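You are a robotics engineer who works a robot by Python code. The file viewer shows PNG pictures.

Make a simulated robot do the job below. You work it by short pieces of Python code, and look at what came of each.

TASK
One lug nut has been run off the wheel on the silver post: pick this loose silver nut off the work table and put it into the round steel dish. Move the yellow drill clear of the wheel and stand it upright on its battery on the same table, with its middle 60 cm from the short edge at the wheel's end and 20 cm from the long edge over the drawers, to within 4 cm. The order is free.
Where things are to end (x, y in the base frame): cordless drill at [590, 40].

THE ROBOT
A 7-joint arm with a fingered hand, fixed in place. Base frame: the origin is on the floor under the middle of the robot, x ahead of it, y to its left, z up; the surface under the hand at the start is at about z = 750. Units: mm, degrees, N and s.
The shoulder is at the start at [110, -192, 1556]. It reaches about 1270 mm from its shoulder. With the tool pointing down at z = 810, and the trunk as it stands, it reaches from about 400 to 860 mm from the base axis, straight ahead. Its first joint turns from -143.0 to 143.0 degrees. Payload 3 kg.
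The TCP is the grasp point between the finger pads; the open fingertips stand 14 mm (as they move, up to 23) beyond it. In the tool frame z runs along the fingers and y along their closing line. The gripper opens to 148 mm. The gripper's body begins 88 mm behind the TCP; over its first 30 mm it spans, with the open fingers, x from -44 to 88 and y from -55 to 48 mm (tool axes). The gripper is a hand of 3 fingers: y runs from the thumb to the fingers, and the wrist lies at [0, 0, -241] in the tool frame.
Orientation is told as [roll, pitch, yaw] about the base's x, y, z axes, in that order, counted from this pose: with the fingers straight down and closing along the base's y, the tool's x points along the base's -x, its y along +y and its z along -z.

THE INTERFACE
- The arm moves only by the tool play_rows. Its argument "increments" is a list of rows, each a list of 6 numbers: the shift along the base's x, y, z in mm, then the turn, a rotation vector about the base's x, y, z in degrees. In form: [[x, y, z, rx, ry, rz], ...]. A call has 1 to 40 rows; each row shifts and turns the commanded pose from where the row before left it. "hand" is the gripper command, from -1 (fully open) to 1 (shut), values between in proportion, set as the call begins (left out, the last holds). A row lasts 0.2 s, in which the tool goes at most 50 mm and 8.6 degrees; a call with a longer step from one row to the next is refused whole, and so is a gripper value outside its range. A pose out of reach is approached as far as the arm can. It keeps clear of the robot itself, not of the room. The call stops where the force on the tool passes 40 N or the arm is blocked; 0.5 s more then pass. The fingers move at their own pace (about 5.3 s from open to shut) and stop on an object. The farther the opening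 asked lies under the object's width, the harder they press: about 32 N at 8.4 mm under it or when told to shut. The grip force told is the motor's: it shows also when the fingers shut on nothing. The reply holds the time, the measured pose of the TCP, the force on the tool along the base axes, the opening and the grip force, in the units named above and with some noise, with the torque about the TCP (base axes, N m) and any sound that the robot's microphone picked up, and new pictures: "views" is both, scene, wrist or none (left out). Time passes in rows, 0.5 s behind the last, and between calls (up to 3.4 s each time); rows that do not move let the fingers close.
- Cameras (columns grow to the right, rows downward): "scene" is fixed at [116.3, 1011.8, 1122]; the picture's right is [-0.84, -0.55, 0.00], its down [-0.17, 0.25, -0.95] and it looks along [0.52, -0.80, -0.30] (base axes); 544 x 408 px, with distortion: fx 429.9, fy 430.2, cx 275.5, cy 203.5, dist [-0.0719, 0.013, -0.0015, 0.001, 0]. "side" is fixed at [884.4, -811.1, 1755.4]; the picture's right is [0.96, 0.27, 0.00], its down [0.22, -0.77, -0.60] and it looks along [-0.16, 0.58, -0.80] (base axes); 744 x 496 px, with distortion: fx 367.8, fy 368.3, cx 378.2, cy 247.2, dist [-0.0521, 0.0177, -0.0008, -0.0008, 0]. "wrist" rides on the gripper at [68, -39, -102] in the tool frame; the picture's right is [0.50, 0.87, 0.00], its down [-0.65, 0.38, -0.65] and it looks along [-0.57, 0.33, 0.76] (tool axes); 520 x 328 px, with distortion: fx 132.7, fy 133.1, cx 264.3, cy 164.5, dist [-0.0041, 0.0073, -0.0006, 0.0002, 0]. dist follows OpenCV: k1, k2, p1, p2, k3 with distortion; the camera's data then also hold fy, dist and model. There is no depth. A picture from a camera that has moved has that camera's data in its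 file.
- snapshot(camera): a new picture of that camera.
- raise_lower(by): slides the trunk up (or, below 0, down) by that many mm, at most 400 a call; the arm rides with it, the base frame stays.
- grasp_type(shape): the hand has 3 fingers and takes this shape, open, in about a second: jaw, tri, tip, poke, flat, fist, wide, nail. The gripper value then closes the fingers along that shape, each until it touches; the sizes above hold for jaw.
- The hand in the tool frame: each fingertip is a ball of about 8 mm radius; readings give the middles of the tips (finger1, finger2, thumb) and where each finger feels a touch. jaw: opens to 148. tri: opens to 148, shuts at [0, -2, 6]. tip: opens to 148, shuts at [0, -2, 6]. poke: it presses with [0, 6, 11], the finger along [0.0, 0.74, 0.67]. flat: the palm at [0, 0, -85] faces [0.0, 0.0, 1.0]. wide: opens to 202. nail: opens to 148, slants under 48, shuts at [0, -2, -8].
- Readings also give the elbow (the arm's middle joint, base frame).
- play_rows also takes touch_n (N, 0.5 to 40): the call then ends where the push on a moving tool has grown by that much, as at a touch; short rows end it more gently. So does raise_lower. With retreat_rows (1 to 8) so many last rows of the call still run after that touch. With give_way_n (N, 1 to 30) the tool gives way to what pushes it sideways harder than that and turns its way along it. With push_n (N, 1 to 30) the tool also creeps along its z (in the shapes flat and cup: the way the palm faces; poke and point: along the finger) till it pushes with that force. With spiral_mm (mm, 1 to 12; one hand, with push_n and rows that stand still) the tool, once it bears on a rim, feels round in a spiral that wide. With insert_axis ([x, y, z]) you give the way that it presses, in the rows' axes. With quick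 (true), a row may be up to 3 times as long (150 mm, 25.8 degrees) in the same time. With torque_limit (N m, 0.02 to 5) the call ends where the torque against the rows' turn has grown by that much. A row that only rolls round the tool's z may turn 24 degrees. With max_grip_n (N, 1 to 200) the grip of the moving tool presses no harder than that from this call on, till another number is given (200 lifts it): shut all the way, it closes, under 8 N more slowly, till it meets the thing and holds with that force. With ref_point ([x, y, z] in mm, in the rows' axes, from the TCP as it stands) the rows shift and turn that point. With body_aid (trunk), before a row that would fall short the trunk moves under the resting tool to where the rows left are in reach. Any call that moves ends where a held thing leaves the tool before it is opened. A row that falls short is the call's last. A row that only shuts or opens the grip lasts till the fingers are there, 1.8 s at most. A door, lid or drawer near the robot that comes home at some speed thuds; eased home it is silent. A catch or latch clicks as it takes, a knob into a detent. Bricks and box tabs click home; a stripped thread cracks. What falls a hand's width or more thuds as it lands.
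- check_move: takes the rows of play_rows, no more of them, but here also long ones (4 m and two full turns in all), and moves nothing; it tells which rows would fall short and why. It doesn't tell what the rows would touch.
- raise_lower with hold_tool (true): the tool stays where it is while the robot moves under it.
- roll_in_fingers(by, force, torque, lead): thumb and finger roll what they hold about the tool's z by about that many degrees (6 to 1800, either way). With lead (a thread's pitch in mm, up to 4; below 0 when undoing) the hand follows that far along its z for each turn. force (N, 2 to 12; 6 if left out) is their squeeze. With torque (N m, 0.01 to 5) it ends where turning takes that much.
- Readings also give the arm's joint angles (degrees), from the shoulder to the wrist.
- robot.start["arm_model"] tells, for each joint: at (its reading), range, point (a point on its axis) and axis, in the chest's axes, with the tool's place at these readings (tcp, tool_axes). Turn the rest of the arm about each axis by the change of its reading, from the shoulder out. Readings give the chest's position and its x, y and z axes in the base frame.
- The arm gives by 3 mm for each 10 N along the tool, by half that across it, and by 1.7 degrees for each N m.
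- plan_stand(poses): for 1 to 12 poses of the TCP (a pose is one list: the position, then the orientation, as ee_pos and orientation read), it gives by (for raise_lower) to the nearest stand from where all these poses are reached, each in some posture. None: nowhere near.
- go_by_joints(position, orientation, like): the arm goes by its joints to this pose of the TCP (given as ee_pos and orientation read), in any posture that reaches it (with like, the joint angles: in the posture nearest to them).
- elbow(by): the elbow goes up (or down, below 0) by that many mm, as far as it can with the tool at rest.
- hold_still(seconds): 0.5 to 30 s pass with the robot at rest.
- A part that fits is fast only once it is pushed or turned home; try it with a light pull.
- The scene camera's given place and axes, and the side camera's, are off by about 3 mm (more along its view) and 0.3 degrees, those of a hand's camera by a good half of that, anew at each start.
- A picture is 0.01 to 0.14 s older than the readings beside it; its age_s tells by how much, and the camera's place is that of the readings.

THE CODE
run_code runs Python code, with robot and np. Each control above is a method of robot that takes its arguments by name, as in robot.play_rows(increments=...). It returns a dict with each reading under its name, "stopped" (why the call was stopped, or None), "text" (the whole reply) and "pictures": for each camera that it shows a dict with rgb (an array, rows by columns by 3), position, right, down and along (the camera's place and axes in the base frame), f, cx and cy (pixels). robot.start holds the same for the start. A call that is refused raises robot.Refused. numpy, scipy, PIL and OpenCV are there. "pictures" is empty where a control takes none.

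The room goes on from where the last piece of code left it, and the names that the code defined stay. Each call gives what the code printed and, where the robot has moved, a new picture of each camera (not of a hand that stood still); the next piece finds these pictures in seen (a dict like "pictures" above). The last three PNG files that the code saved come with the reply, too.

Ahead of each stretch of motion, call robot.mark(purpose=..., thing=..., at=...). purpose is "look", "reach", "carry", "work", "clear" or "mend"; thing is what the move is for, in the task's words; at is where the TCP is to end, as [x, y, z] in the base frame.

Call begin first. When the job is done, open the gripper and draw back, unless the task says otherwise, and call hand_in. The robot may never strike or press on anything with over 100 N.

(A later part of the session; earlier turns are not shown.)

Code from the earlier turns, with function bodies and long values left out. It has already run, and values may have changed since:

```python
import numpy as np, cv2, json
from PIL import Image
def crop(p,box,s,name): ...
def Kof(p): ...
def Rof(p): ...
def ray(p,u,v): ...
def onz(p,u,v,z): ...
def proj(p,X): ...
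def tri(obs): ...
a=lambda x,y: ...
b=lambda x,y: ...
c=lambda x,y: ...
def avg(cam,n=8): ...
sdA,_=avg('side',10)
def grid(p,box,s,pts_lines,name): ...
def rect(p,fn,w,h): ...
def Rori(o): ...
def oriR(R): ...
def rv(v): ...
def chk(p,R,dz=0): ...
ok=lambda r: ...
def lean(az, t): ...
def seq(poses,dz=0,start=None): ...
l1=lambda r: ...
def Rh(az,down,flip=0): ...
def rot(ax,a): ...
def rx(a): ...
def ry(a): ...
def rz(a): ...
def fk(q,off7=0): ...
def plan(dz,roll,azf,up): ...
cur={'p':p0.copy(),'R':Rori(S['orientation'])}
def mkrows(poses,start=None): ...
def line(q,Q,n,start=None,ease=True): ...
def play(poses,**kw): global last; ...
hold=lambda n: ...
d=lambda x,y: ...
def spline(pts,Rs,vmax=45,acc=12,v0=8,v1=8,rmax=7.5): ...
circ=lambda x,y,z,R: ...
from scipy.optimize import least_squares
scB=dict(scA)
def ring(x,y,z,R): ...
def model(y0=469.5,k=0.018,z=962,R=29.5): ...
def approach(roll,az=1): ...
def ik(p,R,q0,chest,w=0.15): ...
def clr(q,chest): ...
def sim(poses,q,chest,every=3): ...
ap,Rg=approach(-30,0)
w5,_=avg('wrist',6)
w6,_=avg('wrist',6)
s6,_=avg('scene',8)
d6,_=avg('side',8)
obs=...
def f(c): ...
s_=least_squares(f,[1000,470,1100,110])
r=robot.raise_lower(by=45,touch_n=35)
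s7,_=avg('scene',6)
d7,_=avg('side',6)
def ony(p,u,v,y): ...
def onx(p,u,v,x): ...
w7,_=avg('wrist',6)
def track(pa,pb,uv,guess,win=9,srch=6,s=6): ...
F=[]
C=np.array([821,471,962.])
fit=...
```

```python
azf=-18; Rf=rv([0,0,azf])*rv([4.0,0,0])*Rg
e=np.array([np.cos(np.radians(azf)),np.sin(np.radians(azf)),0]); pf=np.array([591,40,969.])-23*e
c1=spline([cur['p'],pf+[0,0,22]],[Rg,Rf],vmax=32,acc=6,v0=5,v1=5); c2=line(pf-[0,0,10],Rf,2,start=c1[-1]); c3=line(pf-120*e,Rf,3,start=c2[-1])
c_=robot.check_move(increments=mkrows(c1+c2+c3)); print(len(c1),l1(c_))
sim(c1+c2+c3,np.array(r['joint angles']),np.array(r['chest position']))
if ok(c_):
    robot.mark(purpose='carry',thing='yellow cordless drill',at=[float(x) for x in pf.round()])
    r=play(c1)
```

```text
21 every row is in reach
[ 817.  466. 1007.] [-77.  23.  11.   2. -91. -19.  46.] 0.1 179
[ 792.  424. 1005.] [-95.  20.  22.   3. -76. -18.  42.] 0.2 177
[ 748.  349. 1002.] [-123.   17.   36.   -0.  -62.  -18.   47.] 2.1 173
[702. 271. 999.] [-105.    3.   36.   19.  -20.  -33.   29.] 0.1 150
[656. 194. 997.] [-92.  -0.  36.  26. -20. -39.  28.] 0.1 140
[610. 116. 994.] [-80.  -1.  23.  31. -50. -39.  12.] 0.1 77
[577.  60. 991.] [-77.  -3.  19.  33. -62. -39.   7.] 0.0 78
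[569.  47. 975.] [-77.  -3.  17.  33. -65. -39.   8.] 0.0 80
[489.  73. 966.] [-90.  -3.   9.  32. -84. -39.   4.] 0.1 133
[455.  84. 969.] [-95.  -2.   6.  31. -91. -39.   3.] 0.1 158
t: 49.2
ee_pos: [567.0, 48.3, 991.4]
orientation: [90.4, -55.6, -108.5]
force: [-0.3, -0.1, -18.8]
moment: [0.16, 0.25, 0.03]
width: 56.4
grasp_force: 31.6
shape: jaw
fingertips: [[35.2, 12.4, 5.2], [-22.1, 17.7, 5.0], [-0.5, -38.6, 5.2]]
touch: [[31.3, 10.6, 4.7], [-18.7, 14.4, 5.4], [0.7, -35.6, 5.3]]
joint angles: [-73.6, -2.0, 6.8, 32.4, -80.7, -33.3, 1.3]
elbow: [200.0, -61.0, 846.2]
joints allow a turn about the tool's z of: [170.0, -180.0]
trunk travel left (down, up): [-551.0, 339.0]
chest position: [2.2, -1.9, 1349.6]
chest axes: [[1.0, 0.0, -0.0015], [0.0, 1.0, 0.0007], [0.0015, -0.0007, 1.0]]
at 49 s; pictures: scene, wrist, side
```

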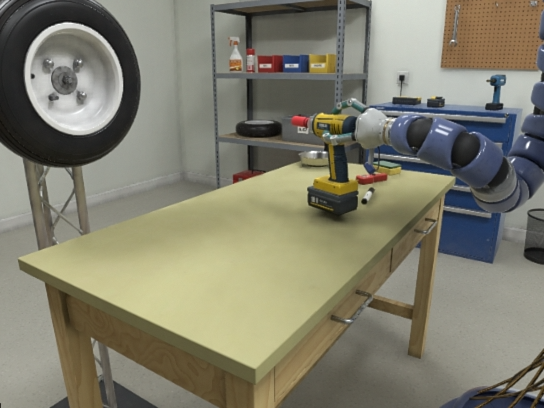

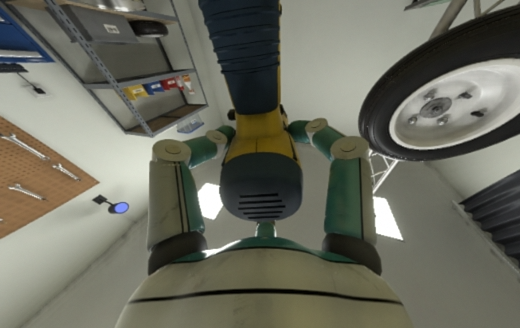

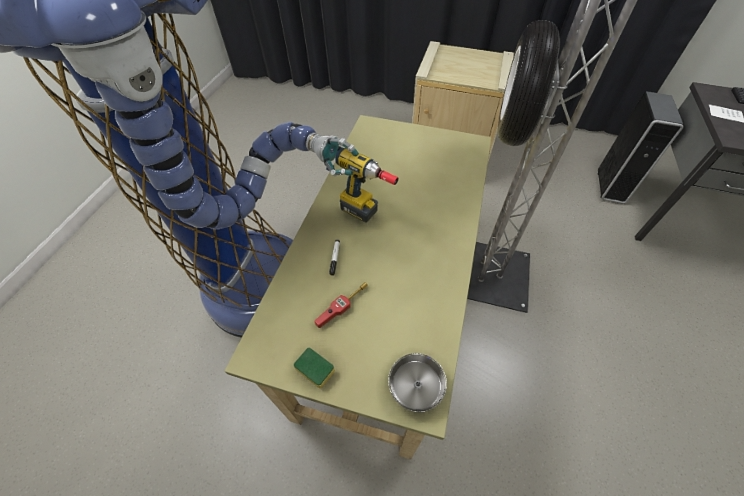

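```python
def fresh(n=6):
    s_,_=avg('scene',n); s_['cx']-=1.2; s_['cy']-=.8; d_,_=avg('side',n); w_,_=avg('wrist',n); return s_,d_,w_
s8,d8,w8=fresh()
# planar patches of the drill as it first stood: (camera kind, centre, u axis, v axis, half sizes)
ex,ey,ez=np.eye(3)
patches=[(0,[830,506,770],ex,ez,48,16),(0,[818,502,812],ex,ez,42,12),(0,[773,470,795],ey,ez,28,30),(0,[815,488,865],ex,ez,14,28),(0,[930,483,964],ex,ez,25,7),
 (1,[830,434,772],ex,ez,52,17),(1,[818,438,808],ex,ez,44,16),(1,[812,454,865],ex,ez,16,28),(1,[890,455,972],ex,ez,45,10),
 (2,[757,471,960],ey,ez,15,17),(2,[800,471,922],ey,ez,13,12),(2,[792,471,890],ey,ez,13,10)]
def pose_fit(new,x0,use=(0,1,2)):
    ref=(s6,d6,w6); G=[]
    def samp(img,p,X):
        uv=proj(p,X); from scipy.ndimage import map_coordinates
        return np.stack([map_coordinates(img[...,k],[uv[:,1],uv[:,0]],order=1,mode='nearest') for k in range(3)],1)
    nrm=lambda v:(v-v.mean())/(v.std()+1e-6)
    x=np.array(x0,float)
    for sig in (2,1,.6):
        Rf_=[cv2.GaussianBlur(p['rgb'].astype(float),(0,0),sig) for p in ref]; N_=[cv2.GaussianBlur(p['rgb'].astype(float),(0,0),sig) for p in new]; G=[]
        for k,c0,u,v,hu,hv in patches:
            if k not in use: continue
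            U,V=np.meshgrid(np.linspace(-hu,hu,24),np.linspace(-hv,hv,14)); X=np.array(c0)+U.reshape(-1,1)*u+V.reshape(-1,1)*v
            G.append((k,X,nrm(samp(Rf_[k],ref[k],X))))
        f=lambda c:np.concatenate([(nrm(samp(N_[k],new[k],Rori(c[3:]).apply(X-C)+c[:3]))-T).ravel() for k,X,T in G])
        s_=least_squares(f,x,loss='soft_l1',f_scale=.3); x=s_.x
    return x,np.sqrt((s_.fun**2).mean())
def wire(x):
    T=lambda X:Rori(x[3:]).apply(np.array(X,float)-C)+x[:3]
    box=lambda z,x0,x1,h:[[x0,470-h,z],[x1,470-h,z],[x1,470+h,z],[x0,470+h,z],[x0,470-h,z]]
    return [(T(box(750,775,890,35)),(255,0,0)),(T(box(826,773,866,32)),(0,0,255)),(T([[757,471,962],[975,471,962]]),(0,255,255)),(T(ring(870,471,962,30)),(255,0,0))]
x8,res=pose_fit((s8,d8,w8),[571,47,984,-2,0,-18]); print(x8.round(1),res); print(wire(x8)[0][0].round(1))
print(pose_fit((s7,d7,w7),[820,473,1000,-4,0,0]))
grid(s8,(275,90,405,235),6,wire(x8),'a.png'); grid(d8,(295,120,415,235),8,wire(x8),'b.png');
```

```text
[ 5.699e+02  4.960e+01  9.851e+02 -1.900e+00  5.000e-01 -1.820e+01] 0.4677827786127404
[[510.9  23.8 774.9]
 [620.1 -12.2 773.8]
 [642.   54.3 771.5]
 [532.8  90.2 772.5]
 [510.9  23.8 774.9]]
(array([ 8.20090197e+02,  4.72946415e+02,  1.00018462e+03, -4.27397741e+00,
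        1.62558385e-01,  2.80161080e-03]), np.float64(0.38321021143399214))
at 49 s; pictures: a.png, b.png
```

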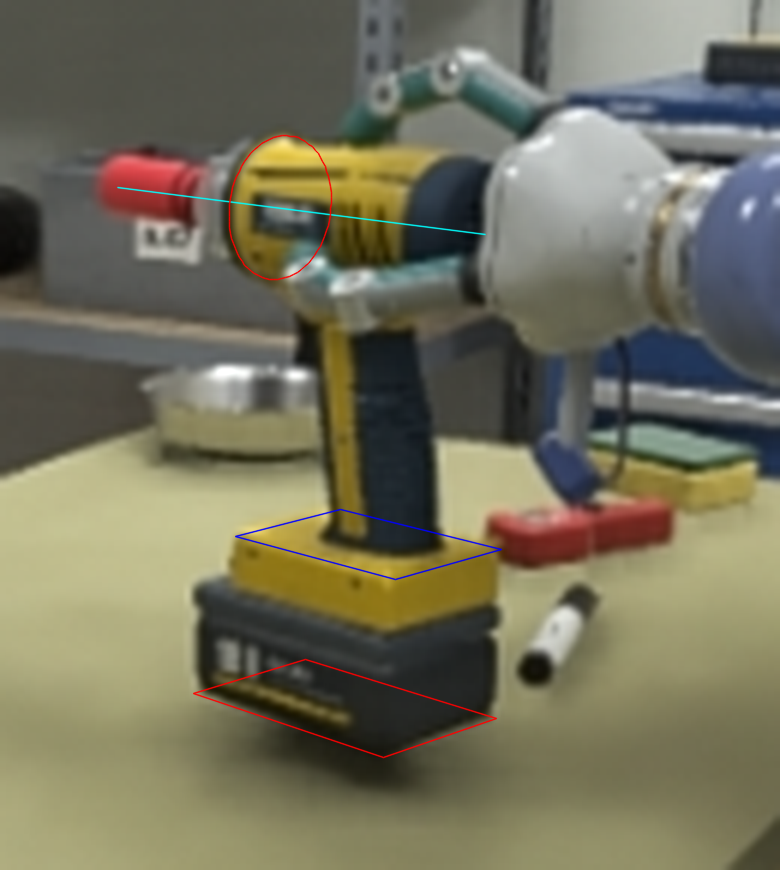

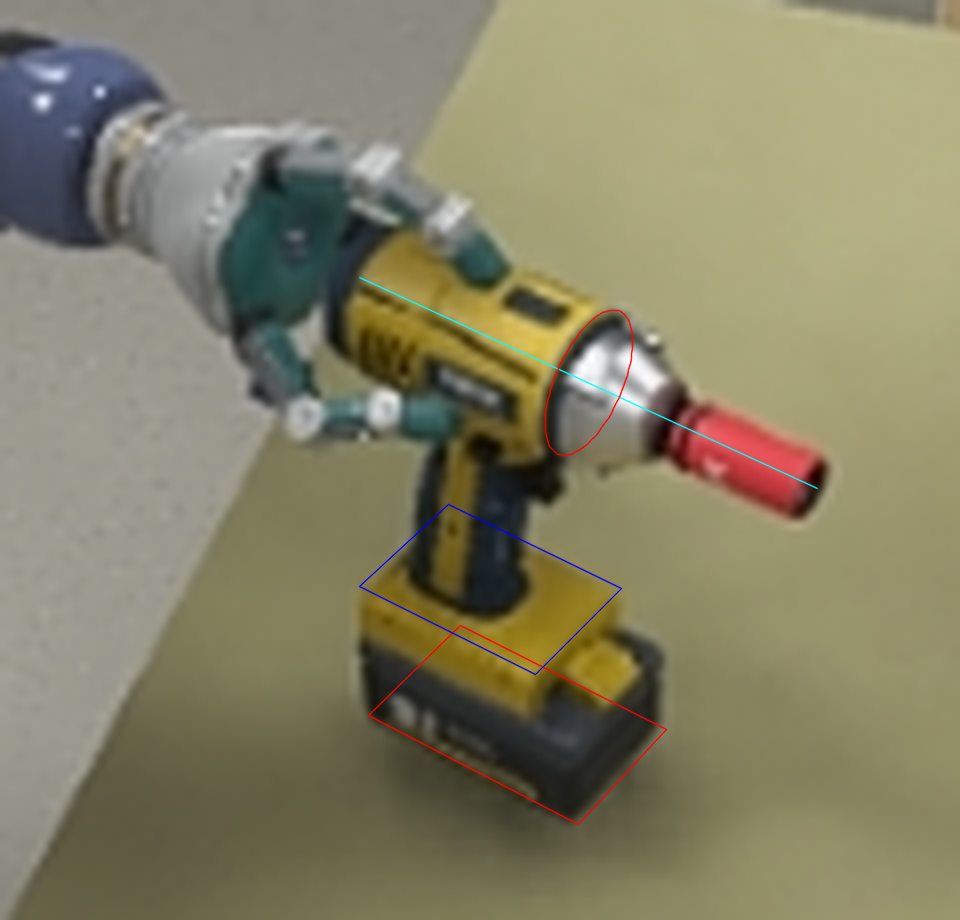

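```python
Rf2=rv(e*2.0)*Rf
robot.mark(purpose='carry',thing='yellow cordless drill',at=[571,44,964])
pa=cur['p']+[4,-4,-19]
d1=line(pa,Rf2,4); d2=line(pa-[0,0,13.5],Rf2,9,start=d1[-1],ease=False)
c_=robot.check_move(increments=mkrows(d1+d2)); print(l1(c_), clr(np.array(r['joint angles']),np.array(r['chest position'])))
if ok(c_):
    r=play(d1+d2,touch_n=16)
    s9,d9,w9=fresh()
    x9,res=pose_fit((s9,d9,w9),[574,45,962,0,0,-18]); print(x9.round(1).tolist(),res); print(wire(x9)[0][0].round(1))
    grid(s9,(275,90,405,235),6,wire(x9),'a.png');
```

```text
every row is in reach 120.07724814925871
t: 52.1
ee_pos: [569.2, 44.5, 966.3]
orientation: [90.7, -53.8, -108.7]
force: [-0.7, -0.7, -9.9]
moment: [0.11, 0.21, 0.02]
width: 56.4
grasp_force: 32.2
shape: jaw
fingertips: [[34.3, 12.8, 4.7], [-22.2, 16.9, 5.6], [-0.3, -38.3, 5.7]]
touch: [[29.8, 10.0, 4.7], [-19.9, 13.6, 4.8], [0.3, -34.3, 4.7]]
joint angles: [-71.5, -2.2, 3.5, 31.6, -84.7, -31.2, 6.5]
elbow: [178.6, -62.7, 838.9]
joints allow a turn about the tool's z of: [160.0, -180.0]
trunk travel left (down, up): [-552.0, 338.0]
chest position: [1.5, -1.3, 1348.6]
chest axes: [[1.0, 0.0, -0.001], [0.0, 1.0, 0.0008], [0.001, -0.0008, 1.0]]
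stopped in row 12: the force on the tool changed by as much as was asked; the commanded pose now lies on the row's line, as far along as the tool got
[572.3, 43.8, 961.6, -0.0, 0.2, -17.9] 0.45558314995373056
[[516.8  23.9 749.8]
 [626.2 -11.5 749.4]
 [647.7  55.1 749.4]
 [538.3  90.5 749.8]
 [516.8  23.9 749.8]]
at 52 s; pictures: scene, wrist, side, a.png
```

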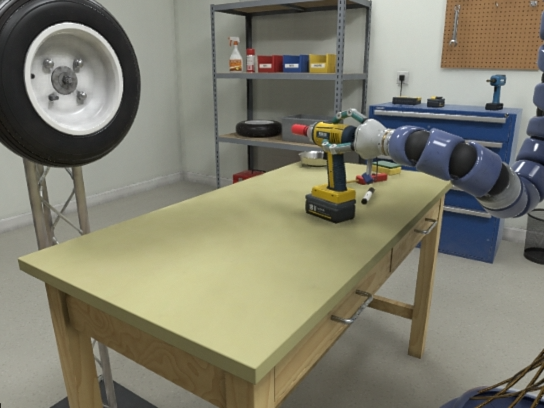

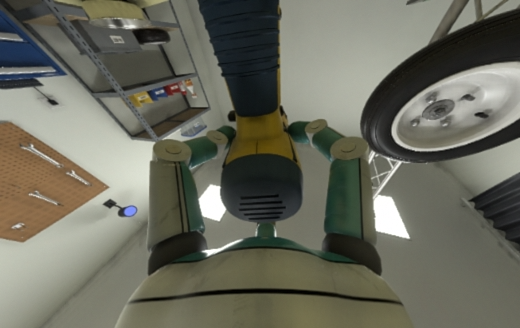

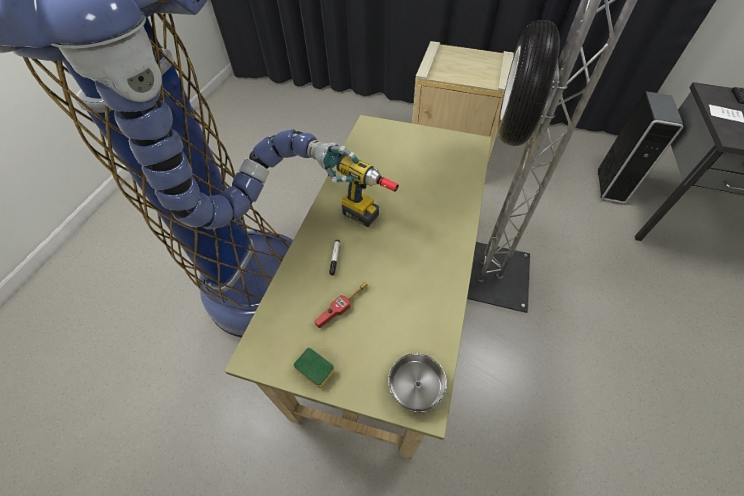

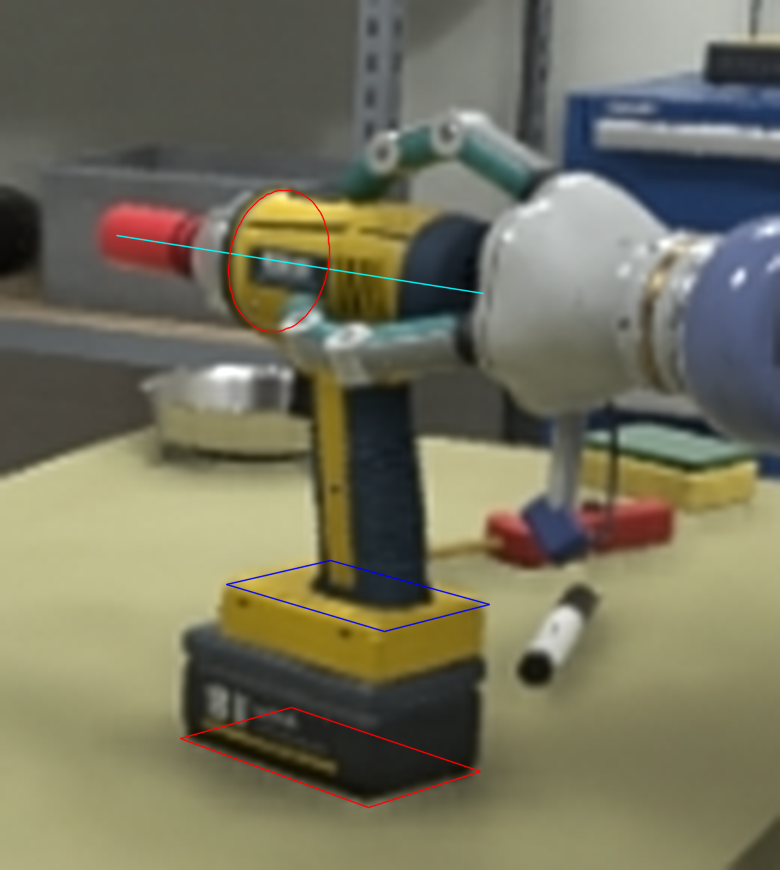

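```python
p1=cur['p']-[0,0,2]
rel=[(p1,cur['R'])]*3
back=spline([p1,p1-90*e,p1-185*e+[0,0,25]],[cur['R']]*3,vmax=35,acc=9,v0=8,v1=8)
c_=robot.check_move(increments=mkrows(rel+back)); print(l1(c_))
sim(back,np.array(r['joint angles']),np.array(r['chest position']))
if ok(c_):
    robot.mark(purpose='clear',thing='yellow cordless drill',at=[float(x) for x in back[-1][0].round()])
    r=play(rel,hand=-1)
    if not r['stopped'] and r['width']>80:
        r=play(back)
```

```text
every row is in reach
[562.  47. 964.] [-73.  -2.   3.  31. -85. -31.   7.] 0.0 136
[495.  69. 964.] [-85.  -2.   2.  31. -93. -35.   7.] 0.0 157
[413.  95. 981.] [ -98.   -1.    1.   31. -102.  -38.    3.] 0.0 205
[393. 102. 989.] [-101.   -1.    1.   31. -105.  -38.    2.] 0.0 212
t: 53.3
ee_pos: [571.0, 45.2, 964.8]
orientation: [90.7, -53.5, -108.7]
force: [-0.4, -0.3, -0.3]
mean force: [-0.42, -0.02, 0.24]
moment: [-0.01, 0.01, -0.02]
width: 135.4
grasp_force: 0.1
shape: jaw
fingertips: [[68.9, 38.4, 6.0], [-70.3, 40.6, 4.8], [-0.2, -81.4, 6.2]]
joint angles: [-71.4, -2.2, 3.4, 31.5, -84.6, -31.2, 7.0]
elbow: [178.6, -62.7, 838.9]
joints allow a turn about the tool's z of: [160.0, -180.0]
trunk travel left (down, up): [-552.0, 338.0]
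chest position: [-0.2, -0.0, 1347.3]
chest axes: [[1.0, 0.0, -0.0005], [0.0, 1.0, 0.0008], [0.0005, -0.0008, 1.0]]
t: 56.5
ee_pos: [395.4, 101.3, 988.7]
orientation: [90.7, -53.5, -108.8]
force: [0.5, 0.1, 0.3]
moment: [0.03, -0.02, -0.01]
width: 146.9
grasp_force: 0.1
shape: jaw
fingertips: [[70.7, 41.0, 5.7], [-71.1, 41.7, 5.4], [0.1, -81.9, 6.3]]
joint angles: [-93.7, -0.3, -9.9, 30.6, -118.1, -32.8, 6.4]
elbow: [24.4, -14.3, 853.8]
joints allow a turn about the tool's z of: [170.0, -10.0]
trunk travel left (down, up): [-552.0, 338.0]
chest position: [0.6, -0.1, 1348.8]
chest axes: [[1.0, 0.0, 0.0], [0.0, 1.0, 0.0006], [0.0, -0.0006, 1.0]]
at 56 s; pictures: scene, wrist, side
```

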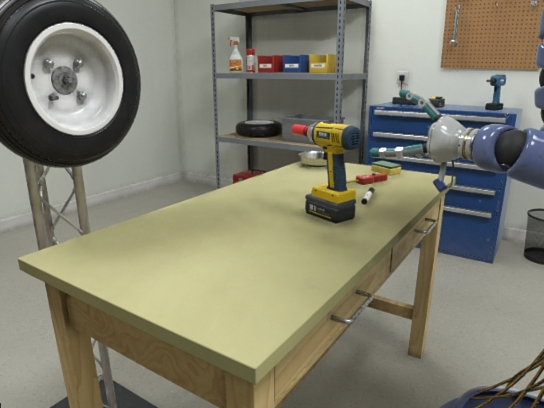

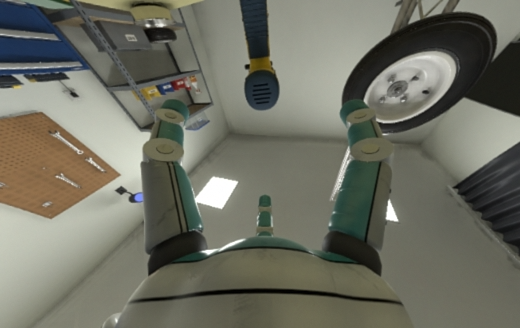

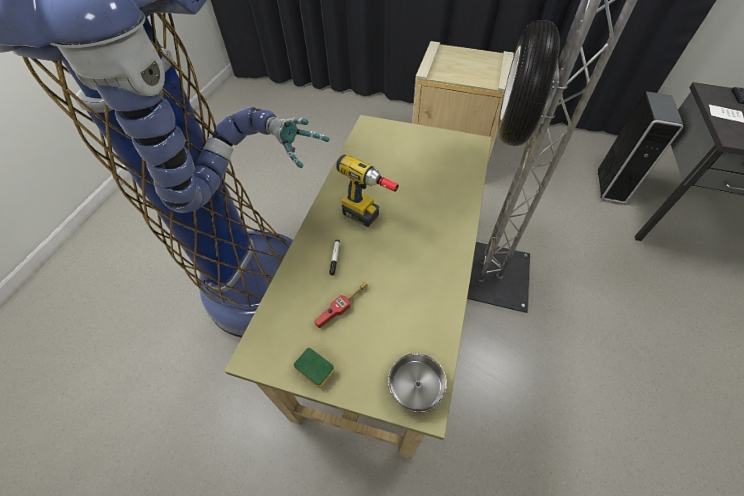

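```python
sF,dF,wF=fresh()
xF,res=pose_fit((sF,dF,wF),x9,use=(0,1)); print(xF.round(1).tolist(),res)
for n,X in dict(battery=[832,470,780],com=[836,470,870],bbox=[866,470,870]).items():
    Y=Rori(xF[3:]).apply(np.array(X)-C)+xF[:3]; print(n,Y.round(1),np.hypot(Y[0]-590,Y[1]-40).round(1))
A=grid(sdA,(280,130,470,430),3,[],None);B=grid(dF,(280,130,470,430),3,[(circ(590,40,750,40),(255,0,0))],None)
Image.fromarray(np.hstack([A,B])).save('a.png'); grid(dF,(380,345,455,420),10,[],'b.png');
```

```text
[572.3, 46.1, 961.8, -0.8, 0.0, -18.6] 0.3966461689084642
battery [581.6  39.4 779.8] 8.4
com [585.8  39.2 869.8] 4.3
bbox [614.2  29.6 869.8] 26.3
at 56 s; pictures: a.png, b.png
```

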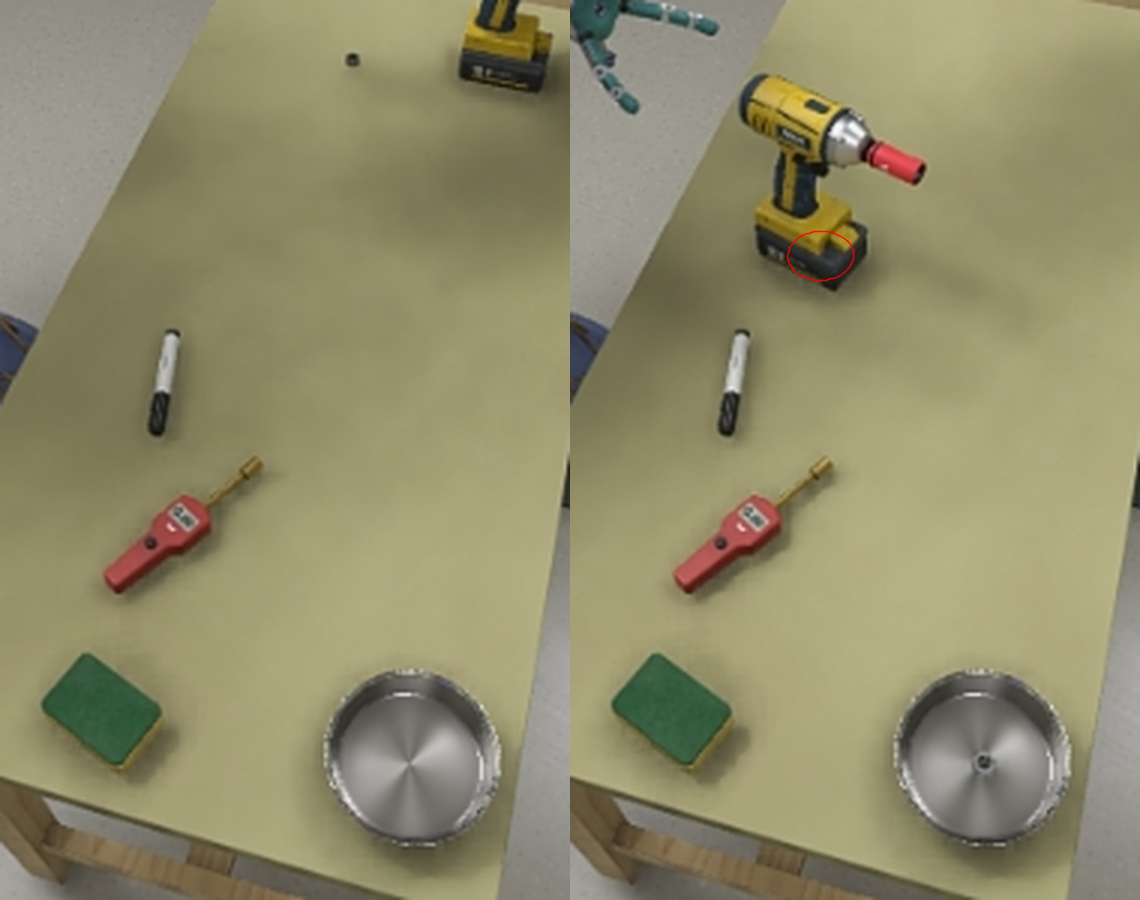

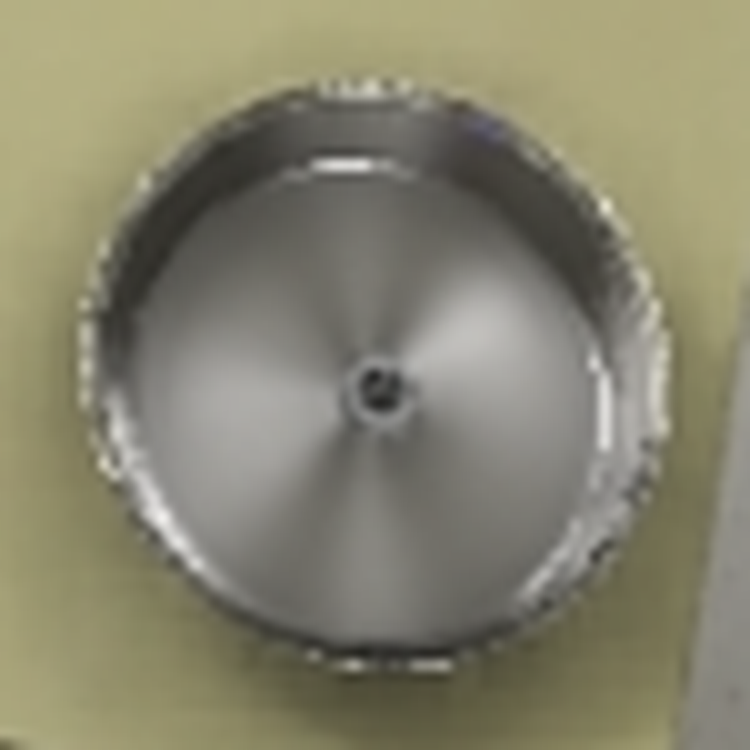

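Request:
hand_in()

```text
Handed in.
```

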